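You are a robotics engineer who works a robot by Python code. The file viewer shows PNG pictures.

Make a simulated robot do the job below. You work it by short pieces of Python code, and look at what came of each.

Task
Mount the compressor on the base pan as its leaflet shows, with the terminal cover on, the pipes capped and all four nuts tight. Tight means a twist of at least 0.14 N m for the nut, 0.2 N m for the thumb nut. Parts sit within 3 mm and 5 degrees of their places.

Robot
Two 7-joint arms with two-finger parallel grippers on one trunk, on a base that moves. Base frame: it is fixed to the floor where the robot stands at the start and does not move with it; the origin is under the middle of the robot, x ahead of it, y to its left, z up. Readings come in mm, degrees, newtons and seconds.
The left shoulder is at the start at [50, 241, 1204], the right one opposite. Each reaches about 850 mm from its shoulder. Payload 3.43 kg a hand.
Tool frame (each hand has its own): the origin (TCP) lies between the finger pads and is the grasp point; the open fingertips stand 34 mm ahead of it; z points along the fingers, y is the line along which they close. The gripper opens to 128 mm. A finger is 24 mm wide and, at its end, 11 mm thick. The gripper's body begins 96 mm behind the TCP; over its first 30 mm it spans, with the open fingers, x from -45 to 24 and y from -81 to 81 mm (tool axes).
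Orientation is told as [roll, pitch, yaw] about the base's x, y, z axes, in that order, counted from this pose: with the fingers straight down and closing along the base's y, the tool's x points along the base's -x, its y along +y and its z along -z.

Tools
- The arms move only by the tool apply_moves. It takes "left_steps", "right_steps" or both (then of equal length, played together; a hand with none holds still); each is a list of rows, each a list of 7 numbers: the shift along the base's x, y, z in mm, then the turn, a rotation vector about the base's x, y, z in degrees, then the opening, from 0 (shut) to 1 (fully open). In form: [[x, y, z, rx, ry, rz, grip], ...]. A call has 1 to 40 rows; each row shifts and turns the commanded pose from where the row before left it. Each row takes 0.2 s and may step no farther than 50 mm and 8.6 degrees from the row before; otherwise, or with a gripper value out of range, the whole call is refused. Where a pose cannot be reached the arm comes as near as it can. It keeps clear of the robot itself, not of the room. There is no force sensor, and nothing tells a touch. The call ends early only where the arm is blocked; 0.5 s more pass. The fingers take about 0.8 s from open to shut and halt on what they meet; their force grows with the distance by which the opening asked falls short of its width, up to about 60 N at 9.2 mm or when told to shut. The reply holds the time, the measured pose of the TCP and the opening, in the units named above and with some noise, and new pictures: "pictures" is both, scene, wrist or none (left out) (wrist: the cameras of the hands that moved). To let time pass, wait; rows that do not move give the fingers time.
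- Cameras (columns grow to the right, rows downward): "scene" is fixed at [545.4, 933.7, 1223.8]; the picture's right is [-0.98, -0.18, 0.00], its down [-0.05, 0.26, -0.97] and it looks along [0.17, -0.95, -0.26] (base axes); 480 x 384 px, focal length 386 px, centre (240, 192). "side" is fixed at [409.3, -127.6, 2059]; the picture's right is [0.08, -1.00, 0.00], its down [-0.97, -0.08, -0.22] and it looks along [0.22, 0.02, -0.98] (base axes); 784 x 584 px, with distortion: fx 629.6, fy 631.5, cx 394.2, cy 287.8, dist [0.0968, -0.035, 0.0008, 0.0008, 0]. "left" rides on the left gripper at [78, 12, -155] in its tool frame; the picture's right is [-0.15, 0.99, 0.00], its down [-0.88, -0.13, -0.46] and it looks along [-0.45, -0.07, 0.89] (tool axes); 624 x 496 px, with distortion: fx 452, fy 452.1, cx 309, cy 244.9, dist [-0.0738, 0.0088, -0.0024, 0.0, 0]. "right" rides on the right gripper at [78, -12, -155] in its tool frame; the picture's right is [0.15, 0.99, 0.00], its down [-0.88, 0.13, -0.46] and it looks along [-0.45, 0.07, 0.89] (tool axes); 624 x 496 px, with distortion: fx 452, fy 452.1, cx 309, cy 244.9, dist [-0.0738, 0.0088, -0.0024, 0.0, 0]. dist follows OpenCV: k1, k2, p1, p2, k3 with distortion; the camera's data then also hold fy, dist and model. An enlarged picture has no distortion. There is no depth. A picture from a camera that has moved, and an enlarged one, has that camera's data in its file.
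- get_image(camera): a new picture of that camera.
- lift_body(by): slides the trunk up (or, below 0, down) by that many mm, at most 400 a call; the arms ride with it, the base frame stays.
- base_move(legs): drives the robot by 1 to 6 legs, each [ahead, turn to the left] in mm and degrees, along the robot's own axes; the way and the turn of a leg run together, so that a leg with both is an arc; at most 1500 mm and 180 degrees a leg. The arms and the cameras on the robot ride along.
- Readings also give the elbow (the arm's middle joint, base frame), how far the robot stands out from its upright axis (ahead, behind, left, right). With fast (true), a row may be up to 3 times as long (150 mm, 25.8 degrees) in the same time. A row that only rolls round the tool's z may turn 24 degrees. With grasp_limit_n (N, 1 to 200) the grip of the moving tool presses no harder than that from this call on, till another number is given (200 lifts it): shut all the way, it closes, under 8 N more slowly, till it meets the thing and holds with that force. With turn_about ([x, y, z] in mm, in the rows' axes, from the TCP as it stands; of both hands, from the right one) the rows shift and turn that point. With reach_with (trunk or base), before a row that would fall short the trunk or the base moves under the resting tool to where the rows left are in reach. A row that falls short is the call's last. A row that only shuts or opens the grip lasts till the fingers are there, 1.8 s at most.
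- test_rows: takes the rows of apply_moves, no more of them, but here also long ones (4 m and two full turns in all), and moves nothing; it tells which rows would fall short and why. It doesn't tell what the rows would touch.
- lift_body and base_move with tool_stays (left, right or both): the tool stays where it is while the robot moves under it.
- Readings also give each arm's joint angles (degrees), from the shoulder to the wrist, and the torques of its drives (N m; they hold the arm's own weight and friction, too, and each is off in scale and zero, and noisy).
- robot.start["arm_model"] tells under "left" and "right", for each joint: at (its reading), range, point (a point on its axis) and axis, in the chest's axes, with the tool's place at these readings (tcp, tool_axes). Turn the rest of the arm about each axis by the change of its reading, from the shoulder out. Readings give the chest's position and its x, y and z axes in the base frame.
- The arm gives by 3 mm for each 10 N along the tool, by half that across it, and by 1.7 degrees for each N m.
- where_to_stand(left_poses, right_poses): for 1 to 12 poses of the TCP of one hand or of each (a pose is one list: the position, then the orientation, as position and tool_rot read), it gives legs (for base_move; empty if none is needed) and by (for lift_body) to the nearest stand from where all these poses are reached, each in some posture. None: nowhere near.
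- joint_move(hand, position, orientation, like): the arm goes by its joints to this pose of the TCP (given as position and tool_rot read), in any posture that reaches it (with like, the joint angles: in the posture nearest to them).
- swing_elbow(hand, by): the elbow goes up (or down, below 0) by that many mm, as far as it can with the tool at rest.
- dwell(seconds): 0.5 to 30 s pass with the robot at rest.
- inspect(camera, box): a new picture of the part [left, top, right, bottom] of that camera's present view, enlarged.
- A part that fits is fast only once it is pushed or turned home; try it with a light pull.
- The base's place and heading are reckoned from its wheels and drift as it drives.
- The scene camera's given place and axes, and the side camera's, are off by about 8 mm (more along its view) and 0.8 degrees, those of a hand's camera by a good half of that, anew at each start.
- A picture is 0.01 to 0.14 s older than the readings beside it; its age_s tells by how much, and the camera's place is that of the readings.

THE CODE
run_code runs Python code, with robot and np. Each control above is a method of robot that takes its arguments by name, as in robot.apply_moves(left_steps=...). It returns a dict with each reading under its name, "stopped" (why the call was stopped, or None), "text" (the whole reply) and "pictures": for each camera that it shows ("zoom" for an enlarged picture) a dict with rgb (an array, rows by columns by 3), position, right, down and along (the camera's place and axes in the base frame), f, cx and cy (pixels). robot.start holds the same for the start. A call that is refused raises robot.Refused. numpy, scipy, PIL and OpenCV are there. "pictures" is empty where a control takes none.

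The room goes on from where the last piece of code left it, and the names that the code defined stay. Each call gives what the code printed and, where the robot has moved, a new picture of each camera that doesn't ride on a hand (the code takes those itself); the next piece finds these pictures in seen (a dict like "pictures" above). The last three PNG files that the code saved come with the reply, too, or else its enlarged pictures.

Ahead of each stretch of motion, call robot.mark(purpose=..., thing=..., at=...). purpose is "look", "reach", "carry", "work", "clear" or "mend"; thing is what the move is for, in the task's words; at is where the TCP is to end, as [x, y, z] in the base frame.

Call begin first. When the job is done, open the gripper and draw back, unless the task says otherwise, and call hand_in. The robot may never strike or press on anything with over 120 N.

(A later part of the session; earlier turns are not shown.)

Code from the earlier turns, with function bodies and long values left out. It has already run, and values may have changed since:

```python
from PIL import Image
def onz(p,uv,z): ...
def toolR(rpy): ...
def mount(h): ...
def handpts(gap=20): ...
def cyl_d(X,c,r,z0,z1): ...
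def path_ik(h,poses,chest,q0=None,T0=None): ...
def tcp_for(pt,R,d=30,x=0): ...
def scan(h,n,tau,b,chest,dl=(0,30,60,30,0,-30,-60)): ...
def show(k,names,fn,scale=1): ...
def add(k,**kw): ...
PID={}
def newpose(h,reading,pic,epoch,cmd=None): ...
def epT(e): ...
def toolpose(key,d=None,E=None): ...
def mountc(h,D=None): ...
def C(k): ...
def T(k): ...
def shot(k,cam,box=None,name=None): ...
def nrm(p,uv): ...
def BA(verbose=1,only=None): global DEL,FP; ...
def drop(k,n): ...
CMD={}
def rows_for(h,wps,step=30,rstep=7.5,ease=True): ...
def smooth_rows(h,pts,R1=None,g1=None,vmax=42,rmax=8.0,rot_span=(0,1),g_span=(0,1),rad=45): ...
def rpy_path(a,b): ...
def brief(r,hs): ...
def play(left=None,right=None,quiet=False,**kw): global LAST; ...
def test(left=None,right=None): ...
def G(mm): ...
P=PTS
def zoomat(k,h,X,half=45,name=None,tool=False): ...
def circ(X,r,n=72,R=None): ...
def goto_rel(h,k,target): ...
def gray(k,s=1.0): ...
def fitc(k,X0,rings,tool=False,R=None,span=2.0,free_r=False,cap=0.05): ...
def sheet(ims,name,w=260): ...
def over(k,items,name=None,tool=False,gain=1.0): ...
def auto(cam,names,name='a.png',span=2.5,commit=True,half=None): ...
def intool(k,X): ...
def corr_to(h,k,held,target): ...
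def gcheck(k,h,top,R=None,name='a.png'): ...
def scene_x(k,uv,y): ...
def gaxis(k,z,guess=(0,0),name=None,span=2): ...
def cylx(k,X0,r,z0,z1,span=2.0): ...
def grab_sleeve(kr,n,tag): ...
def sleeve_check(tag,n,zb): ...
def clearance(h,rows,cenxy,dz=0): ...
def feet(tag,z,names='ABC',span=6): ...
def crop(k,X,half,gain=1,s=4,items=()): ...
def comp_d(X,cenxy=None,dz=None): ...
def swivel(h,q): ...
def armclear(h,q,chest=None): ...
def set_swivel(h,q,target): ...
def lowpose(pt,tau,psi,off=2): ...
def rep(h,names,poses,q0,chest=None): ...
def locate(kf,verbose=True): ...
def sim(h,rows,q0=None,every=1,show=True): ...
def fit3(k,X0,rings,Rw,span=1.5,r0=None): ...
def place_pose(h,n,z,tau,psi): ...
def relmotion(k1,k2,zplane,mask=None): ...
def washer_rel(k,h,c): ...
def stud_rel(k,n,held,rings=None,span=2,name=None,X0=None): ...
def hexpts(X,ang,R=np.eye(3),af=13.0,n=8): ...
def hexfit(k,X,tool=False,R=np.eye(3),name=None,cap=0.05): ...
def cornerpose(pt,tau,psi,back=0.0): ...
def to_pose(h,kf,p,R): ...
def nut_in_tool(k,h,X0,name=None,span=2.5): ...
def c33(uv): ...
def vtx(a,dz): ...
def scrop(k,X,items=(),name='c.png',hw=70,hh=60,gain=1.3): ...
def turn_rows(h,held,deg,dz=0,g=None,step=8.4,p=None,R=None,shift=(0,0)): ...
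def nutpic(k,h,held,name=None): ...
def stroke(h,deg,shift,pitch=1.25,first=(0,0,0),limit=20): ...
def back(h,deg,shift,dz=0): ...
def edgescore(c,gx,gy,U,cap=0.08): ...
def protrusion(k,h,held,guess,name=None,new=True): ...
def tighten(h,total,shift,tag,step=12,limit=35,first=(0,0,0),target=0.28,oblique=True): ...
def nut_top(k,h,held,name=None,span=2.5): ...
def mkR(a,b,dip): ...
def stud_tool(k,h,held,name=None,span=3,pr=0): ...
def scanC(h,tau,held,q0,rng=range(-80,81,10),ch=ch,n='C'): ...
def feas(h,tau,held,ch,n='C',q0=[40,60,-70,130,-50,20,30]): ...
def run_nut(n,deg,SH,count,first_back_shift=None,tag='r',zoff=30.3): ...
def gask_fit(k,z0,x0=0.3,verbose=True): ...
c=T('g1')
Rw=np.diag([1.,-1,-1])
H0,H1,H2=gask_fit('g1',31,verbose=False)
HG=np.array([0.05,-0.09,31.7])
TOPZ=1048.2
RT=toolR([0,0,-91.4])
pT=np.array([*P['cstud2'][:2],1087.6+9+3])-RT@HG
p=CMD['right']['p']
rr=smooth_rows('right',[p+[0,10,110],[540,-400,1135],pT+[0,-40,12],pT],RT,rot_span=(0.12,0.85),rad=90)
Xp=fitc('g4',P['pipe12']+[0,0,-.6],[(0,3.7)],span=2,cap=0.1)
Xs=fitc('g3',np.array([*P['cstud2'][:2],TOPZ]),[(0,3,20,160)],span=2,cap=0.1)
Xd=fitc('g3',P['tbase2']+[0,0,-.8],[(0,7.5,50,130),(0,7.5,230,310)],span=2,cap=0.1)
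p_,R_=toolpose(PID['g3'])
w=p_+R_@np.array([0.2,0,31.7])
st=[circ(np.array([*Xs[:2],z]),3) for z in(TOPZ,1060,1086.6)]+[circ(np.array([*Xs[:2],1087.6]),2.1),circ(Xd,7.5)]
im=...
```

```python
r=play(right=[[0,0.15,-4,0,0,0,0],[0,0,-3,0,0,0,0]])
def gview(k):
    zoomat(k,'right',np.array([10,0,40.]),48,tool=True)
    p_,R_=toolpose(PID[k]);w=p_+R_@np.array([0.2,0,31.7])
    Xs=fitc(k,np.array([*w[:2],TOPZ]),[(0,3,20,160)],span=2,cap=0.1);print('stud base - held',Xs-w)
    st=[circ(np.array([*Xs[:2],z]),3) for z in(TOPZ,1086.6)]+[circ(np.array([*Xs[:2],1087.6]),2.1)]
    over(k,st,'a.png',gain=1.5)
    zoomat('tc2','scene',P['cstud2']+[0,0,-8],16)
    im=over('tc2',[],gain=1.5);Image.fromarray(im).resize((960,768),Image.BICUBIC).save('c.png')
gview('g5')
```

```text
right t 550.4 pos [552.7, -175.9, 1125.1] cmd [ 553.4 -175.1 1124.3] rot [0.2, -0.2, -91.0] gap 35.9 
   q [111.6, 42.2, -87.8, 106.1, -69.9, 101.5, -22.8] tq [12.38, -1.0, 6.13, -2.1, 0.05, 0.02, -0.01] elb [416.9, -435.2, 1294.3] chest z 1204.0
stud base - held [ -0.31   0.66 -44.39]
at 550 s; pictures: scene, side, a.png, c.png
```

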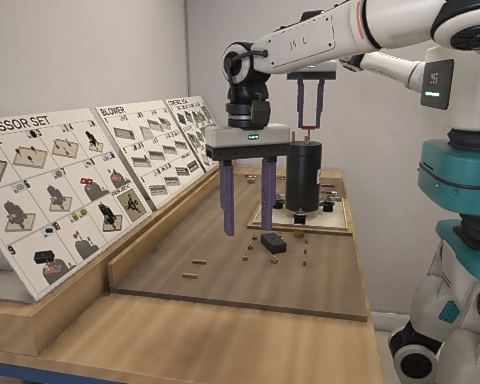

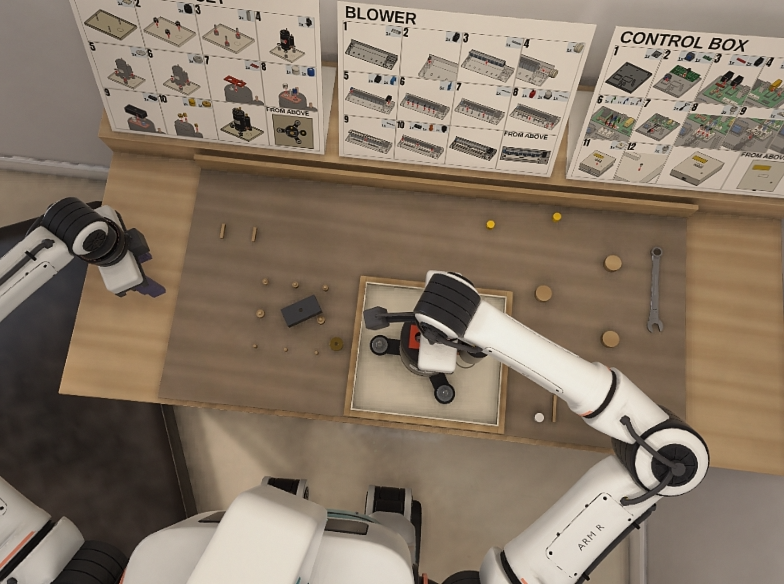

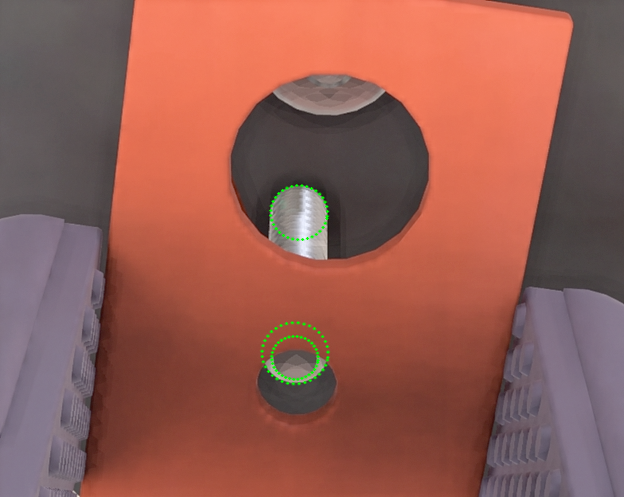

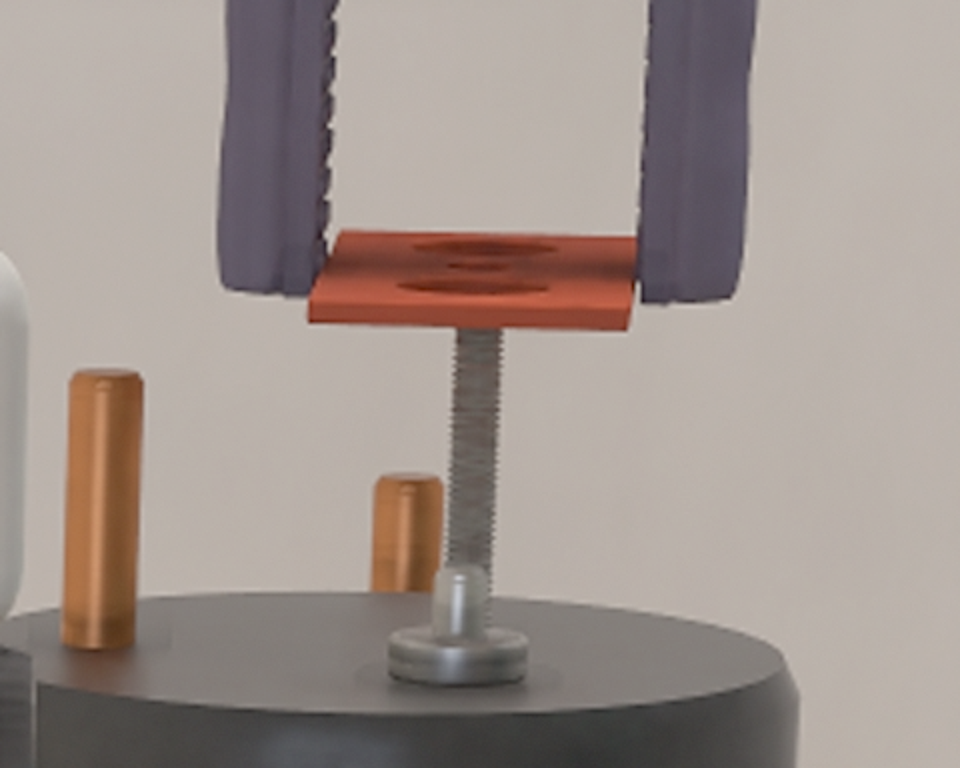

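```python
r=play(right=[[-0.3,0.4,-1.5,0,0,0,0],[0,0,-3,0,0,0,0],[0,0,-4,0,0,0,0]])
zoomat('g6','right',HG,95,tool=True,name='b.png');H0,H1,H2=gask_fit('g6',31.7,0.2)
if abs(H0[0]-0.2)<0.6:
    r=play(right=[[0,0,-8,0,0,0,0],[0,0,-10,0,0,0,0],[0,0,-8,0,0,0,0]])
    zoomat('g7','right',np.array([12,0,33.]),55,tool=True,name='a.png');gask_fit('g7',31.7,0.2)
    zoomat('tc2','scene',P['cstud2']+[0,0,-20],16)
    im=over('tc2',[],gain=1.5);Image.fromarray(im).resize((960,768),Image.BICUBIC).save('c.png')
```

```text
right t 551.4 pos [552.3, -175.6, 1115.8] cmd [ 553.1 -174.7 1115.8] rot [0.2, -0.2, -91.0] gap 35.9 
   q [110.8, 42.5, -88.1, 107.1, -70.7, 100.6, -22.3] tq [12.03, -0.93, 6.04, -1.78, -0.01, -0.01, -0.01] elb [416.4, -436.0, 1291.3] chest z 1204.0
31.7 [-0.42 -0.03 31.7 ] [20.48  0.04 31.7 ] [-19.16  -0.21  31.7 ] r 8.221875 8.06875 spacing 39.64 ang 0.36
at 551 s; pictures: scene, side, b.png
```

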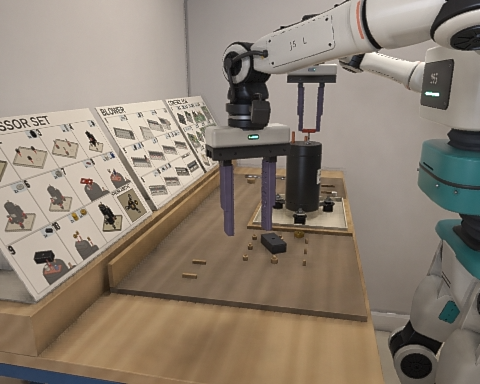

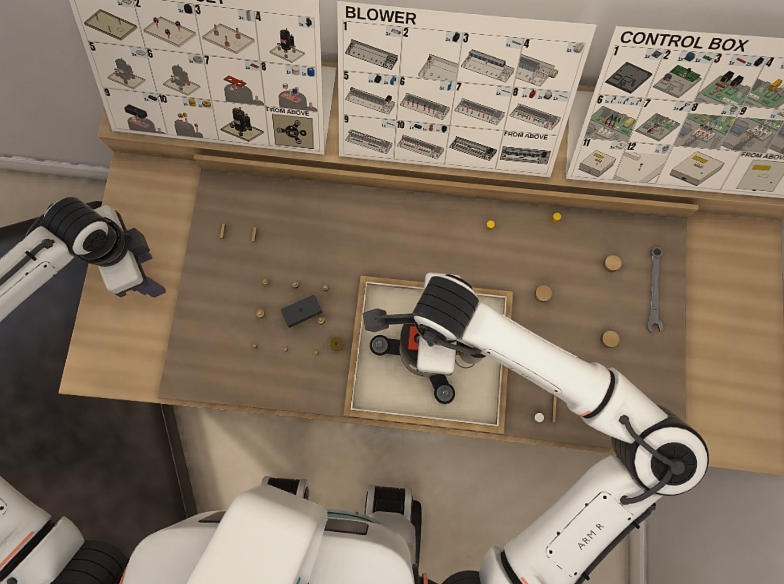

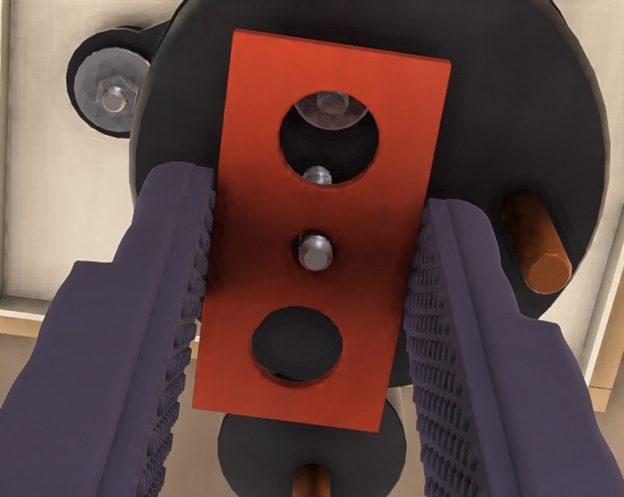

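```python
r=play(right=[[0.3,0,-8,0,0,0,0],[0,0,-10,0,0,0,0],[0,0,-8,0,0,0,0]])
zoomat('g7','right',np.array([12,0,33.]),55,tool=True,name='a.png');gask_fit('g7',31.7,0.2)
zoomat('tc2','scene',P['cstud2']+[0,0,-20],16)
im=over('tc2',[],gain=1.5);Image.fromarray(im).resize((960,768),Image.BICUBIC).save('c.png')
```

```text
right t 552.4 pos [552.4, -175.0, 1090.4] cmd [ 553.4 -174.7 1089.8] rot [0.2, -0.2, -91.1] gap 35.9 
   q [108.1, 43.3, -89.3, 109.3, -73.4, 98.1, -21.8] tq [11.67, -0.86, 6.14, -1.61, 0.03, -0.08, -0.01] elb [420.2, -440.1, 1278.9] chest z 1204.0
31.7 [ 0.33  0.25 31.7 ] [20.5   0.05 31.7 ] [-19.45  -0.66  31.7 ] r 8.2375 7.728125 spacing 39.96 ang 1.03
at 552 s; pictures: scene, side, a.png, c.png
```

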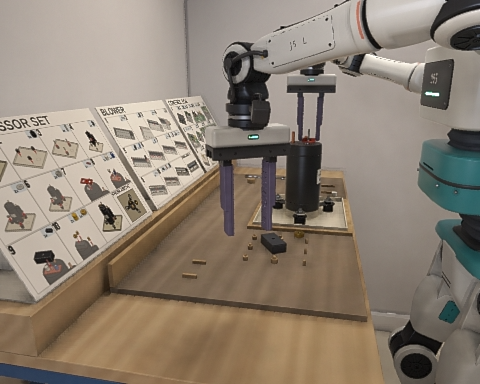

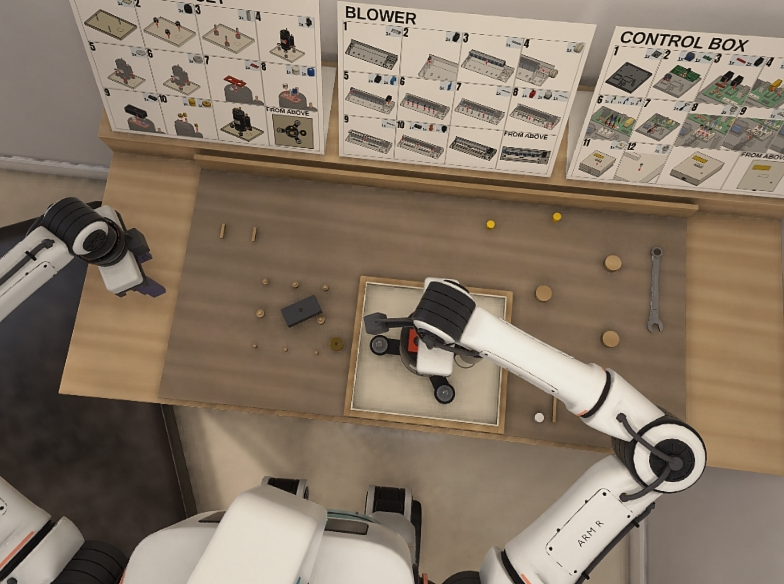

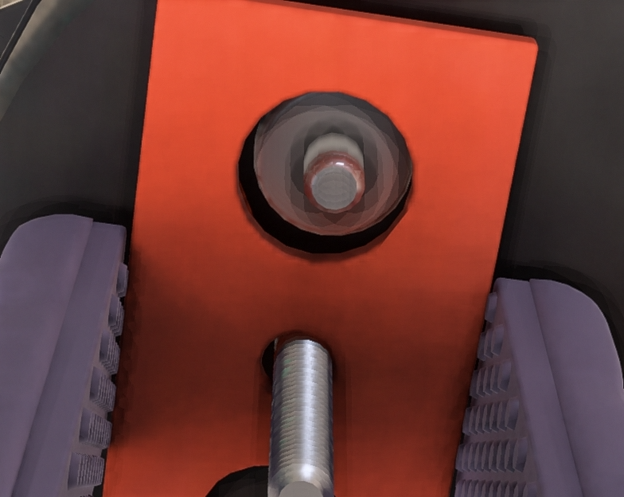

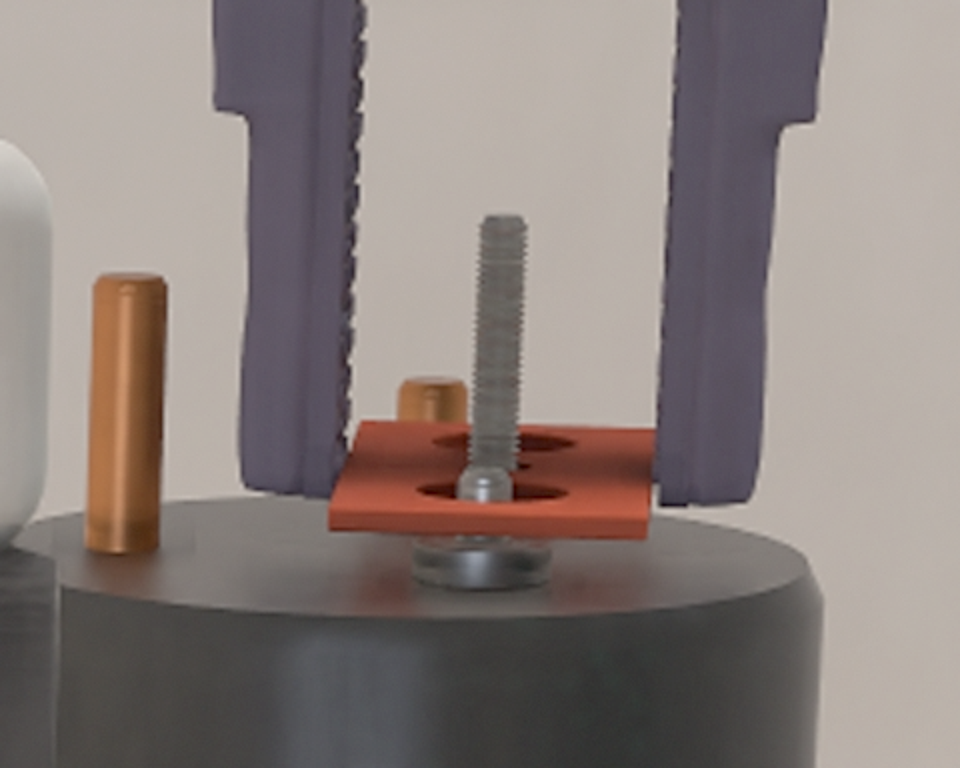

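```python
r=play(right=[[0.7,0,-1.0,0,0,-1.0,0]])
zoomat('g8','right',np.array([12,0,33.]),55,tool=True,name='b.png')
r=play(right=[[0,0,-3,0,0,0,0],[0,0,-3.2,0,0,0,0]])
zoomat('g9','right',np.array([12,0,33.]),55,tool=True,name='a.png')
zoomat('tc2','scene',P['cstud2']+[0,0,-20],16)
im=over('tc2',[],gain=1.5);Image.fromarray(im).resize((960,768),Image.BICUBIC).save('c.png')
```

```text
right t 552.9 pos [553.4, -175.5, 1089.1] cmd [ 554.1 -174.7 1088.8] rot [0.1, -0.2, -92.1] gap 35.9 
   q [108.0, 43.3, -89.4, 109.1, -73.5, 98.0, -20.9] tq [11.95, -1.84, 6.08, -2.23, -0.05, -0.06, 0.0] elb [418.4, -438.2, 1278.8] chest z 1204.0
right t 553.6 pos [552.4, -174.3, 1082.6] cmd [ 554.1 -174.7 1082.6] rot [0.1, -0.2, -92.1] gap 35.9 
   q [108.7, 43.4, -91.2, 109.4, -73.4, 96.6, -21.1] tq [11.7, -0.83, 6.12, -1.55, -0.08, -0.08, 0.07] elb [420.1, -441.1, 1276.6] chest z 1203.6
at 554 s; pictures: scene, side, b.png, a.png, c.png
```

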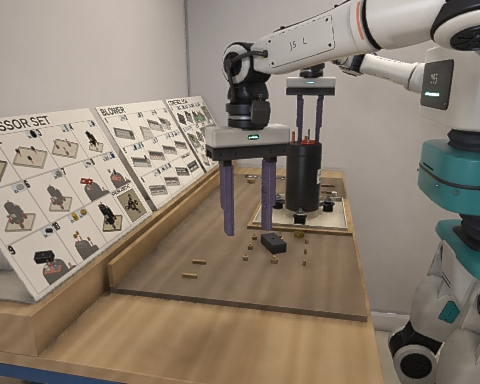

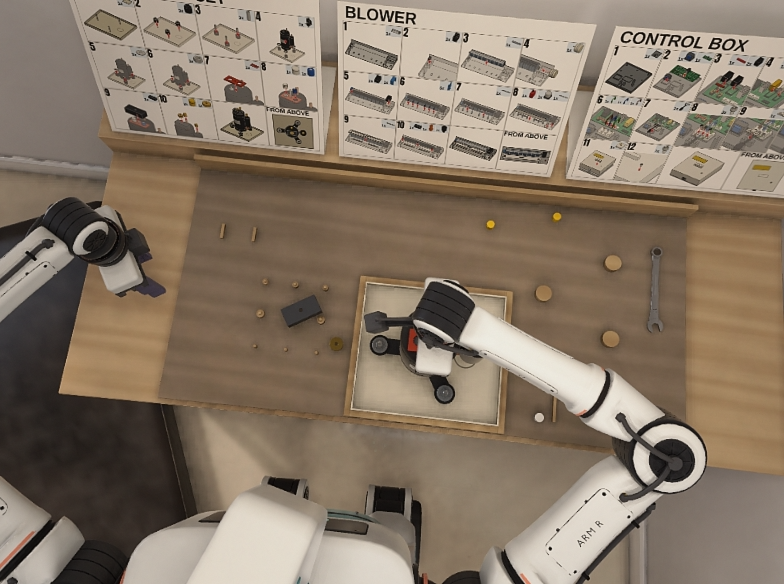

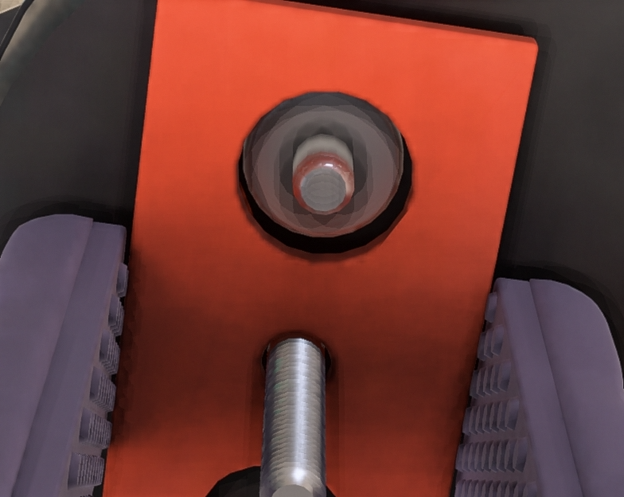

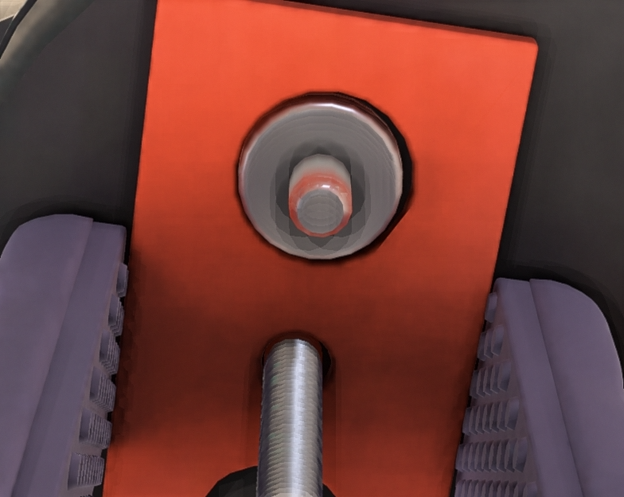

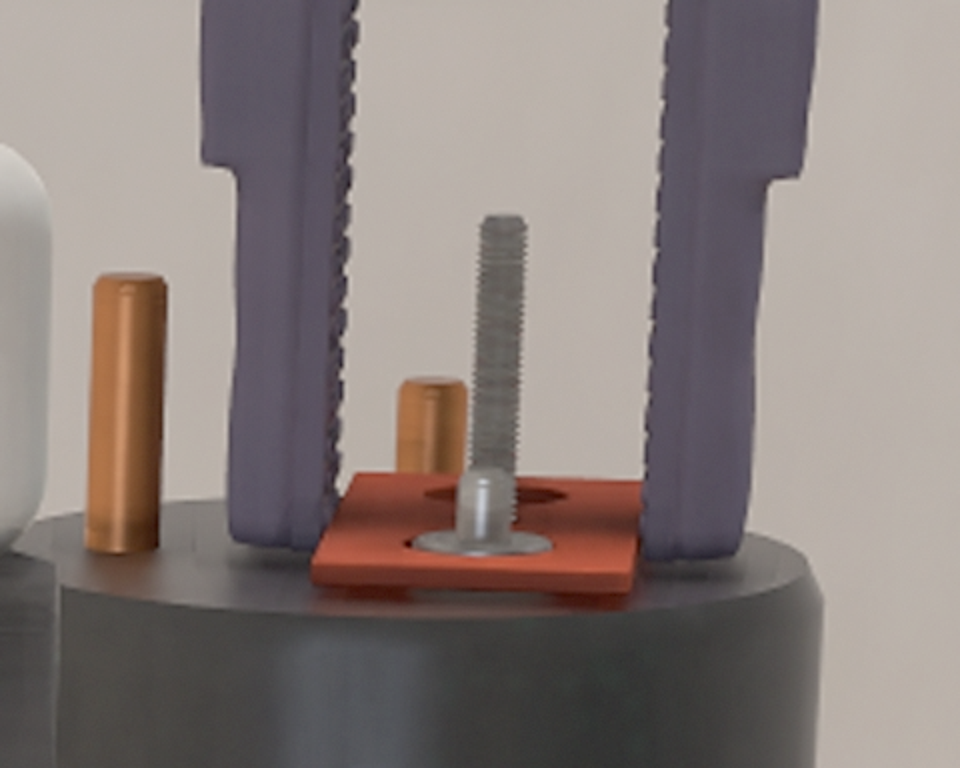

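```python
r=play(right=[[-0.4,0,-1.3,0,0,0,0]])
zoomat('tc2','scene',P['cstud2']+[0,0,-20],16)
im=over('tc2',[],gain=1.5);Image.fromarray(im).resize((960,768),Image.BICUBIC).save('c.png')
robot.mark(purpose='clear',thing='gasket',at=[float(x) for x in CMD['right']['p']+[0,0,55]])
r=play(right=[[0,0,0,0,0,0,G(42)]])
zoomat('g10','right',HG,95,tool=True,name='a.png')
zoomat('ws','side',P['white']+[25,-40,0],49,'b.png');
```

```text
right t 553.9 pos [552.4, -174.9, 1081.7] cmd [ 553.7 -174.7 1081.3] rot [0.2, -0.1, -92.1] gap 35.9 
   q [108.6, 43.6, -91.2, 109.8, -73.5, 96.4, -20.9] tq [10.67, -1.31, 5.35, -1.45, 0.05, -0.04, -0.06] elb [417.1, -441.9, 1277.5] chest z 1203.7
right t 554.7 pos [552.7, -174.9, 1081.6] cmd [ 553.7 -174.7 1081.3] rot [0.2, 0.1, -92.1] gap 41.7 
   q [108.6, 43.6, -91.1, 109.7, -73.5, 96.4, -21.0] tq [11.15, -1.94, 5.37, -1.34, 0.22, 0.07, -0.03] elb [417.1, -441.9, 1277.5] chest z 1203.7
at 555 s; pictures: scene, side, c.png, a.png, b.png
```

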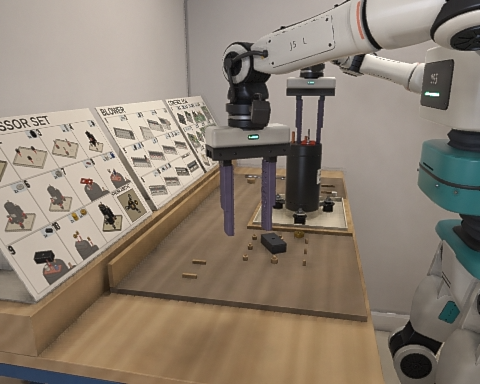

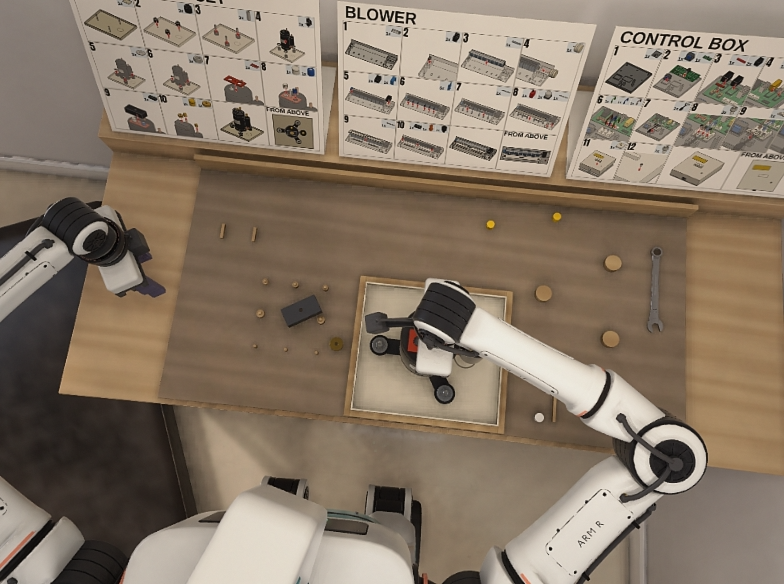

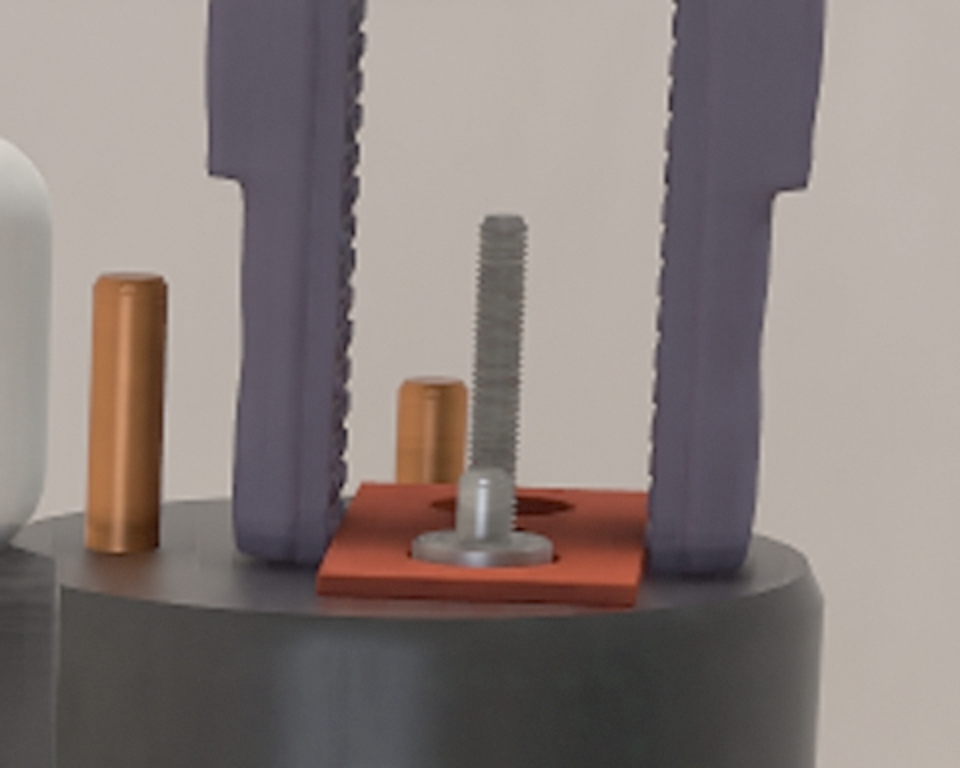

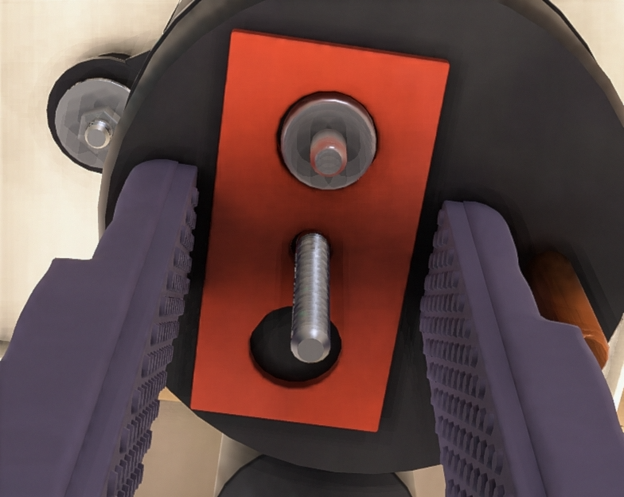

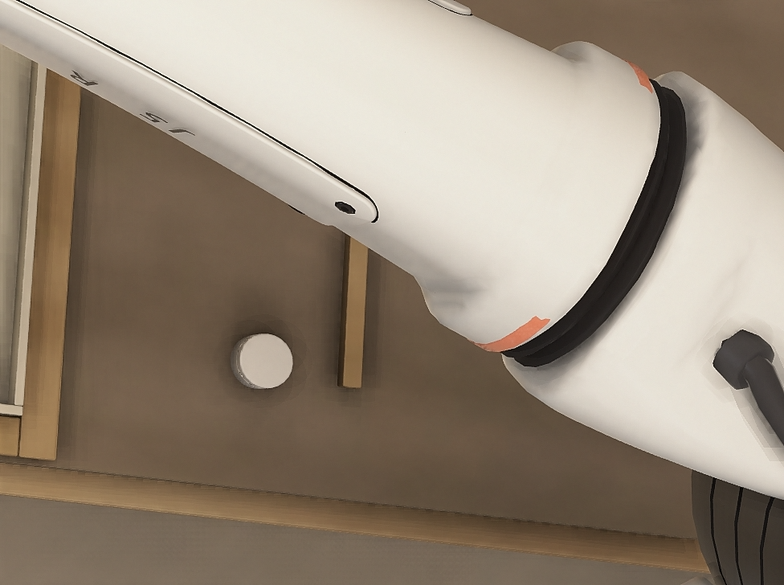

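```python
TOPZ=1047.7
p_,R_=toolpose(PID['g10']);print(p_)
Xs=fitc('g10',np.array([*P['cstud2'][:2],1087.3]),[(0,2.1)],span=2.5,cap=0.1);Xt=fitc('g10',np.array([*P['term2'][:2],1059.9]),[(0,2.0)],span=2.5,cap=0.1);Xd=fitc('g10',np.array([*P['term2'][:2],1051.6]),[(0,7.6)],span=2.5,cap=0.1,free_r=True)
print(Xs,Xt,Xd)
RW=toolR([0,0,-92]);pW=np.array([*P['white'][:2],868.])
p=CMD['right']['p']
rr=smooth_rows('right',[p+[0,0,72],[490,-300,1140],[460,-392,1020],pW+[0,0,32]],RW,g1=G(30),g_span=(0.3,0.7),rad=60)
q,o=sim('right',rr);test(right=rr)
robot.mark(purpose='reach',thing='white cap',at=[float(x) for x in pW])
r=play(right=rr)
zoomat('w0','right',P['white'],48)
X=fitc('w0',P['white'],[(0,8.4)],span=3,cap=0.1,free_r=True);print(X,toolpose(PID['w0'])[0])
over('w0',[circ(X[0],8.4+X[1]),circ(X[0]-[0,0,14],8.4)],'a.png');
zoomat('tc2','scene',P['cstud2']+[0,0,-20],16,'c.png');
```

```text
[ 553.26 -174.66 1081.86]
[ 553.53 -174.97 1087.3 ] [ 554.06 -154.91 1059.9 ] (array([ 553.98, -154.74, 1051.6 ]), np.float64(0.34791666666666654), np.float64(0.9994938872602342))
ik err max 0.0 
 arm [202 228 247 253 258 259 253 235 218 199 181 163 147 135] 
 hand [  7  15  27  48  54  57  65  79  96 111 103  85  69  62] 
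 end q [  93.   91. -108.  125.  -98.   79.  -53.] swivel 7
right_steps every row is in reach
right t 557.9 pos [458.6, -397.5, 900.1] cmd [ 458.1 -398.6  900. ] rot [0.2, -0.1, -91.9] gap 30.0 
   q [86.6, 90.7, -101.3, 125.2, -98.8, 78.0, -52.5] tq [5.73, 0.81, 5.8, 0.82, 0.03, -0.02, 0.02] elb [205.6, -554.3, 1199.1] chest z 1205.6
(array([ 459.58, -398.22,  845.14]), np.float64(0.0), np.float64(0.88056222082057)) [ 458.58 -398.72  899.03]
at 558 s; pictures: scene, side, a.png, c.png
```

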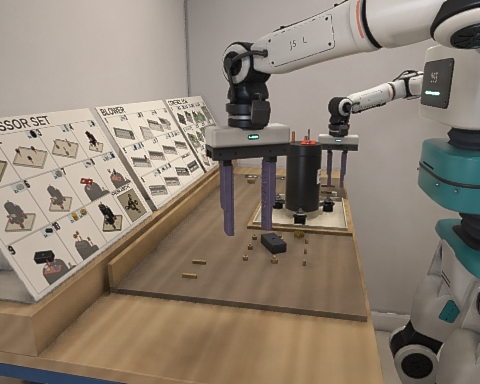

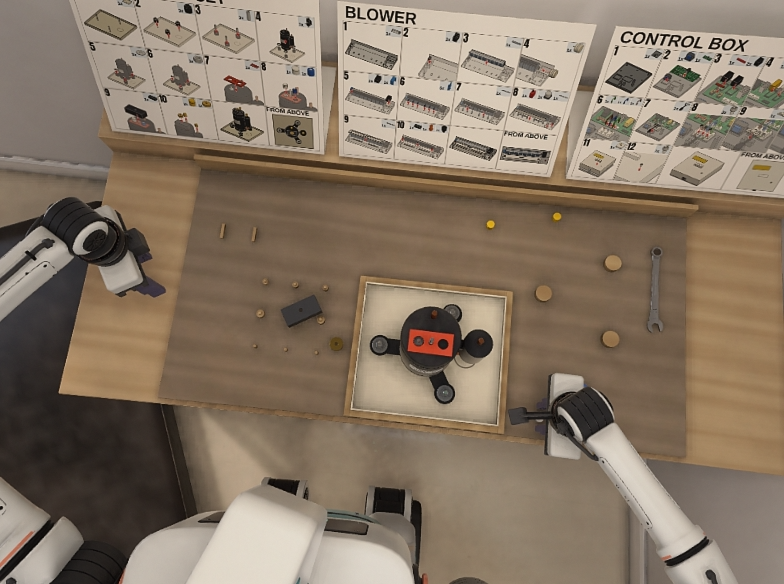

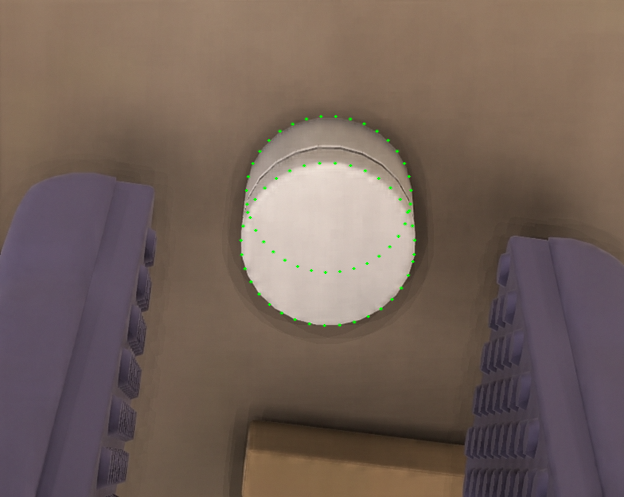

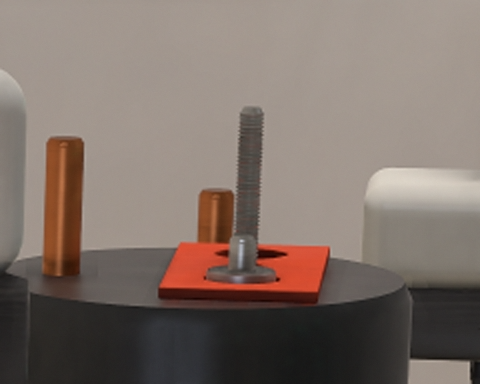

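```python
P['cstud2']=np.array([553.4,-175.1,1087.3]);P['term2']=np.array([553.95,-155.0,1059.9]);P['tbase2']=np.array([553.95,-155.0,1051.7])
pa=toolpose(PID['w0'])[0];tg=CMD['right']['p']+np.r_[(X[0]-pa)[:2],0];tg[2]=868.2
r=play(right=rows_for('right',[(tg+[0,0,10],None,G(27),14),(tg,None,G(25),6)]))
r=play(right=[[0]*7],grasp_limit_n=25)
zoomat('w1','right',P['white'],48);p_,R_=toolpose(PID['w1']);z0=(p_[2]*2+r['right_position'][2])/3-845.1
HW=fitc('w1',[0,0,z0],[(0,8.4,-40,40),(0,8.4,140,220),(14,8.4,-40,40)],tool=True,span=3,cap=0.1);print(HW)
over('w1',[circ(HW,8.4),circ(HW+[0,0,14],8.4)],'b.png',tool=True)
pT=np.array([*P['term2'][:2],1059.9+8+14])-RW@HW;p=CMD['right']['p']
rr=smooth_rows('right',[p+[0,0,120],[480,-300,1130],pT+[-12,-8,40],pT],RW,rad=70)
q,o=sim('right',rr);test(right=rr);print(pT)
```

```text
right t 559.5 pos [456.8, -397.8, 867.9] cmd [ 459.1 -398.1  868.2] rot [0.2, -0.1, -91.9] gap 30.0 
   q [82.7, 88.7, -103.8, 123.4, -102.4, 72.7, -51.4] tq [5.35, 0.68, 5.58, 1.09, -0.03, 0.07, 0.06] elb [216.4, -550.0, 1199.4] chest z 1205.6
right t 560.7 pos [456.7, -397.7, 867.8] cmd [ 459.1 -398.1  868.2] rot [0.1, -0.1, -91.9] gap 16.0 
   q [82.7, 88.7, -103.8, 123.4, -102.4, 72.7, -51.3] tq [5.81, 0.6, 5.27, 0.8, 0.04, 0.01, -0.01] elb [216.4, -550.0, 1199.4] chest z 1205.6
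[-0.75 -0.02 22.89]
ik err max 0.0 
 arm [129 144 163 180 198 216 236 248 250 247 243 237 221 203] 
 hand [ 60  67  85 103 107  90  76  66  61  57  28  15   3   6] 
 end q [106.  39. -85. 107. -73. 101. -18.] swivel 1
right_steps every row is in reach
[ 554.   -154.25 1104.79]
at 561 s; pictures: scene, side, b.png
```

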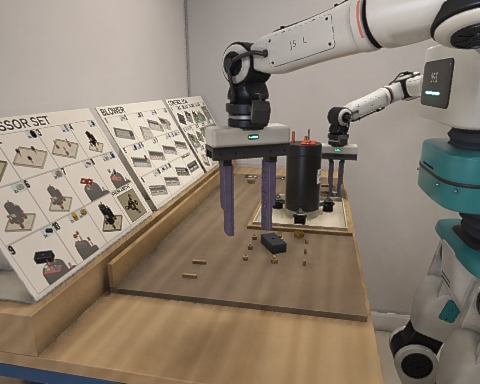

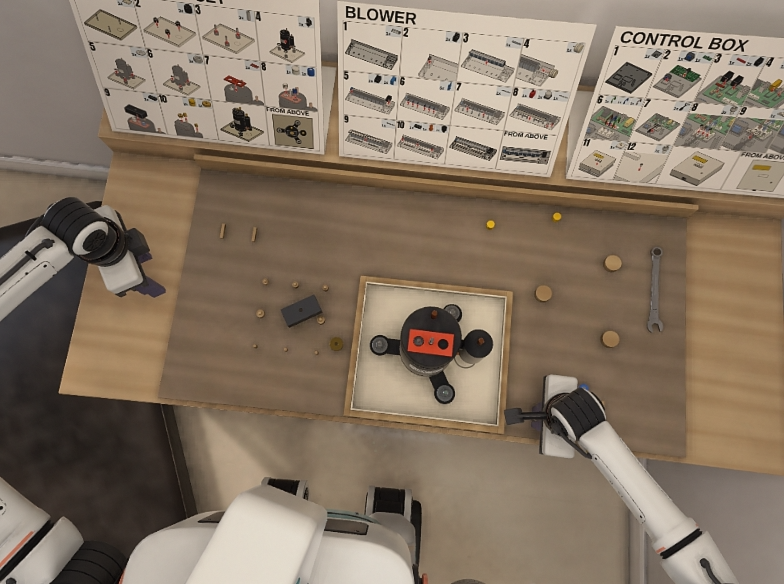

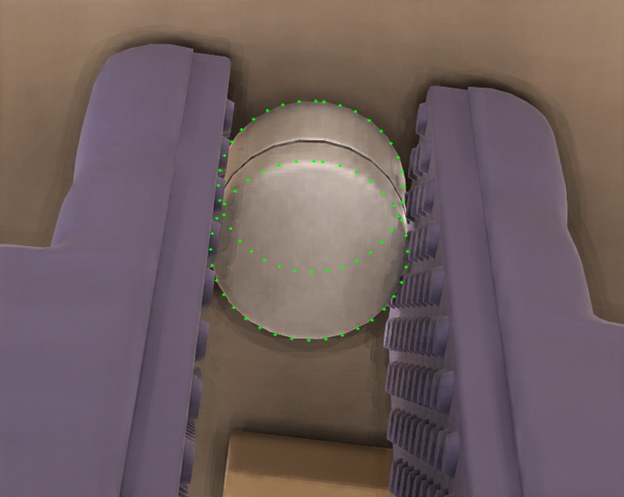

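```python
rr=smooth_rows('right',[p+[0,0,120],[480,-290,1145],pT+[-3,2,52],pT],RW,rad=60)
q,o=sim('right',rr);test(right=rr)
robot.mark(purpose='carry',thing='white cap',at=[float(x) for x in pT+[0,0,-16]])
r=play(right=rr)
def capview(k,held,r=8.4,hh=14,X=None,half=60):
    zoomat(k,'right',held+[3,0,10],half,tool=True)
    Hn=fitc(k,held,[(0,r,-40,40),(0,r,140,220),(hh,r,-40,40)],tool=True,span=1.5,cap=0.1);p_,R_=toolpose(PID[k]);w=p_+R_@(Hn+[0,0,hh]);print('held',Hn,'bottom at',w)
    return Hn,w
Hn,w=capview('w2',HW)
Xd=fitc('w2',P['tbase2'],[(0,7.95,20,160)],span=2.5,cap=0.1);print('disc-held',Xd-w)
over('w2',[circ(Xd,7.95),circ(w,8.4),circ(P['cstud2']+[*(Xd-P['tbase2'])[:2],0],2.1)],'a.png',gain=1.3)
def sczoom(X,name='c.png',items=[],half=16):
    zoomat('tc2','scene',X,half);im=over('tc2',items,gain=1.5);Image.fromarray(im).resize((960,768),Image.BICUBIC).save(name)
sczoom(P['cstud2']+[0,0,-20])
```

```text
ik err max 0.0 
 arm [129 143 162 179 197 213 233 252 261 261 257 252 240 221 204] 
 hand [ 59  66  84 102 111  93  80  73  73  70  47  32  25   7   6] 
 end q [107.  39. -85. 107. -73. 101. -18.] swivel 1
right_steps every row is in reach
right t 564.1 pos [552.5, -155.0, 1104.9] cmd [ 554.  -154.3 1104.8] rot [0.1, -0.1, -92.0] gap 15.9 
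   q [110.1, 39.5, -89.6, 107.0, -71.3, 98.1, -19.1] tq [12.67, -0.91, 6.46, -1.93, 0.09, -0.02, -0.08] elb [429.5, -422.1, 1291.3] chest z 1206.1
held [-0.57 -0.04 22.89] bottom at [ 553.27 -155.85 1068.15]
disc-held [  0.78   0.1  -16.45]
at 564 s; pictures: scene, side, a.png, c.png
```

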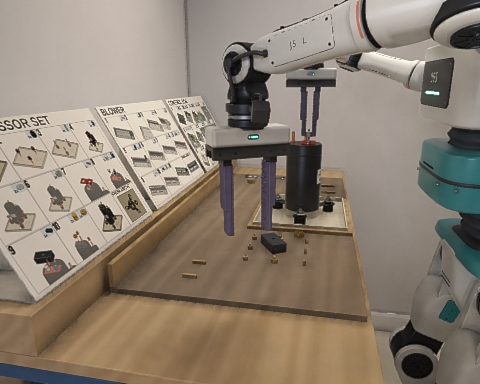

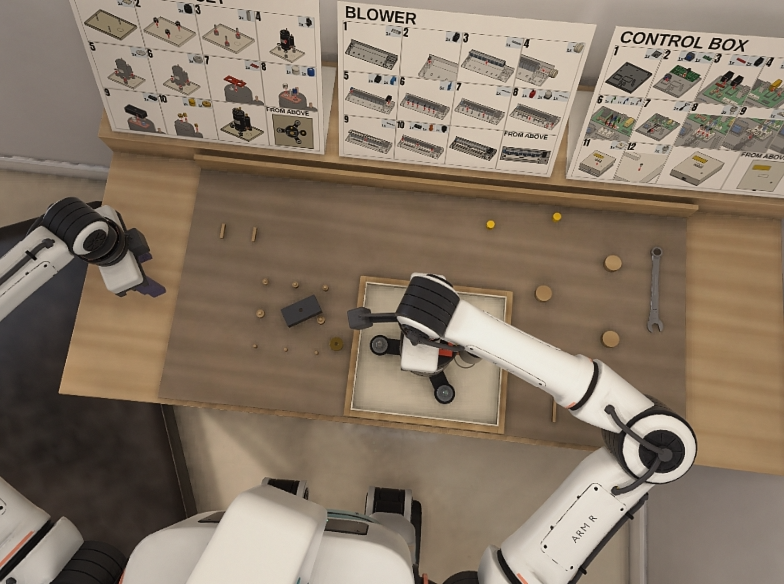

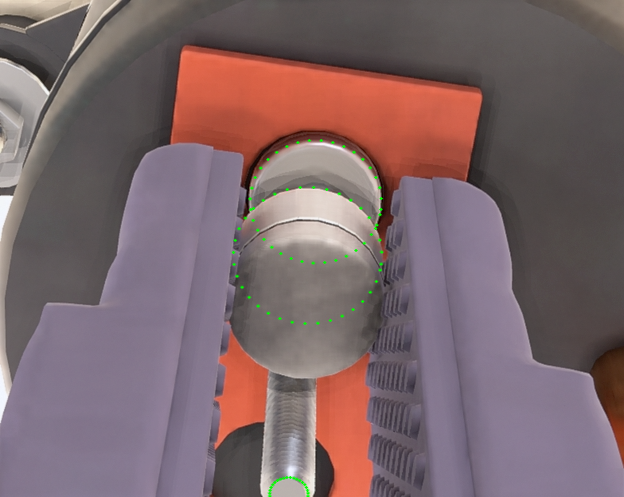

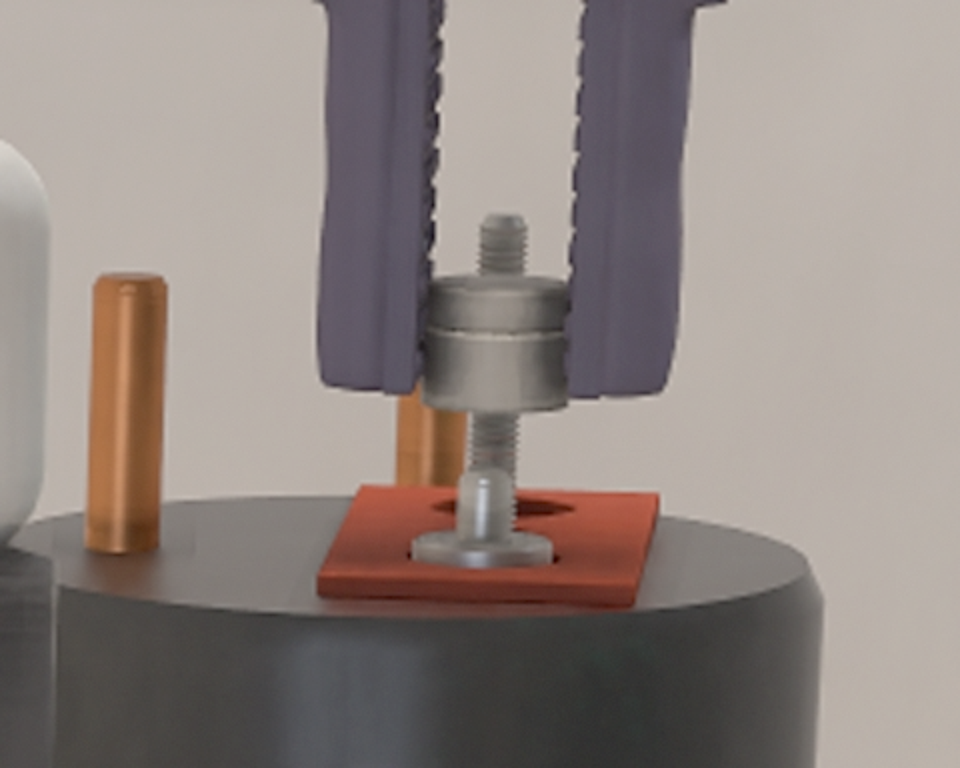

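```python
r=play(right=[[0.85,0.15,-3,0,0,0,0],[0,0,-3,0,0,0,0]])
Hn,w=capview('w3',HW)
Xd=fitc('w3',P['tbase2'],[(0,7.95,40,140)],span=2.5,cap=0.1);print('disc-held',Xd-w)
Xs=fitc('w3',P['cstud2'],[(0,2.1)],span=2.5,cap=0.1);print('stud-held',Xs-w,'want',P['cstud2']-P['term2'])
over('w3',[circ(Xd,7.95),circ(w,8.4),circ(Xs,2.1)],'a.png',gain=1.3)
sczoom(P['cstud2']+[0,0,-20])
```

```text
right t 564.9 pos [553.7, -154.4, 1099.0] cmd [ 554.8 -154.1 1098.8] rot [0.2, -0.2, -91.9] gap 15.9 
   q [109.4, 39.5, -89.9, 107.3, -72.0, 97.6, -19.1] tq [12.18, -0.8, 6.09, -1.66, -0.04, -0.06, 0.02] elb [428.5, -424.1, 1290.6] chest z 1206.0
held [-0.59 -0.01 22.89] bottom at [ 554.45 -155.99 1061.89]
disc-held [ -0.15  -0.04 -10.19]
stud-held [ -1.81 -16.43  25.41] want [ -0.55 -20.1   27.4 ]
at 565 s; pictures: scene, side, a.png, c.png
```

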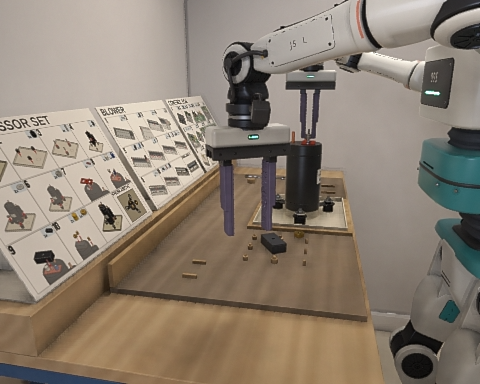

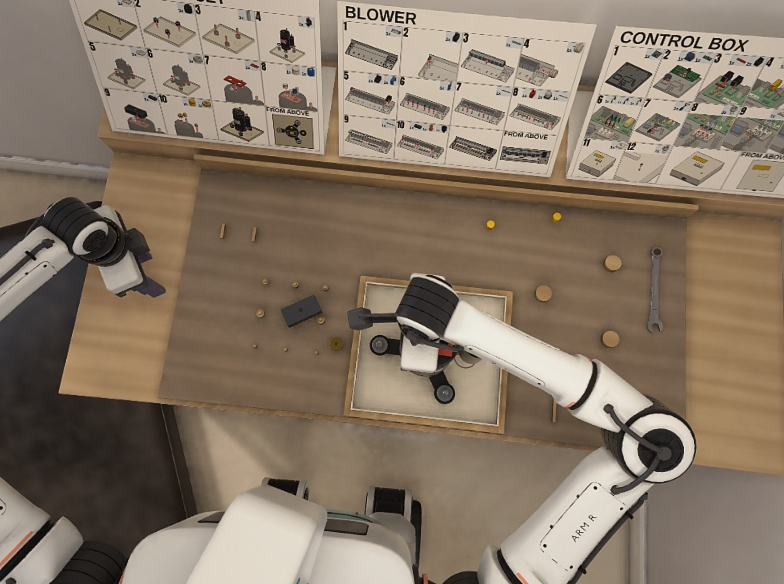

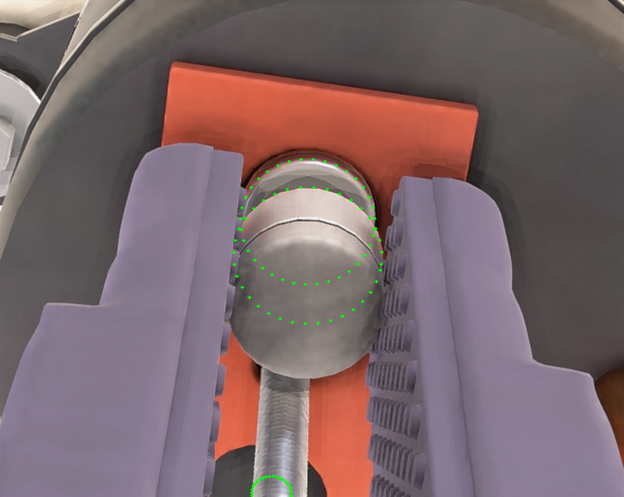

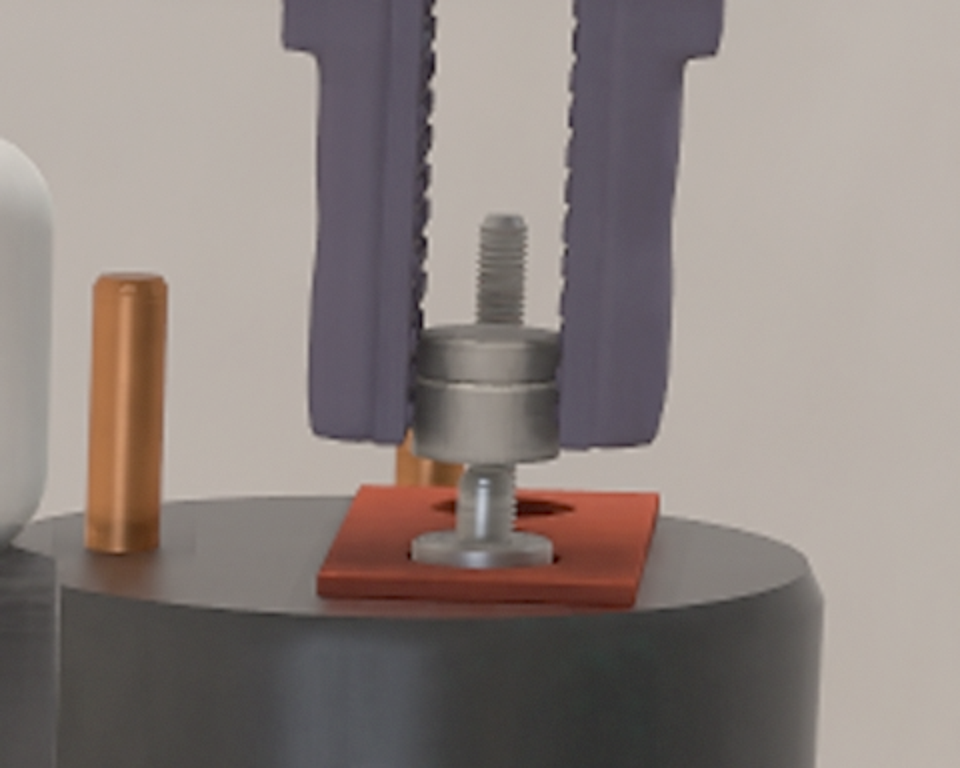

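```python
robot.mark(purpose='work',thing='white cap',at=[float(x) for x in CMD['right']['p']+[0,0,-10.4]])
r=play(right=[[-0.1,0.1,-3,0,0,0,0],[0,0,-2.5,0,0,0,0],[0,0,-2.5,0,0,0,0],[0,0,-2.4,0,0,0,0]])
Hn,w=capview('w4',HW);over('w4',[],'a.png',gain=1.3)
sczoom(P['cstud2']+[0,0,-20])
```

```text
right t 565.9 pos [553.0, -154.2, 1090.9] cmd [ 554.7 -154.  1088.4] rot [0.2, -0.1, -92.0] gap 15.9 
   q [108.6, 39.7, -90.3, 108.0, -73.0, 96.7, -18.8] tq [10.19, -0.75, 5.02, -1.16, -0.08, -0.22, 0.09] elb [431.5, -423.2, 1286.3] chest z 1206.1
held [-0.56 -0.02 22.89] bottom at [ 553.71 -154.78 1053.69]
at 566 s; pictures: scene, side, a.png, c.png
```

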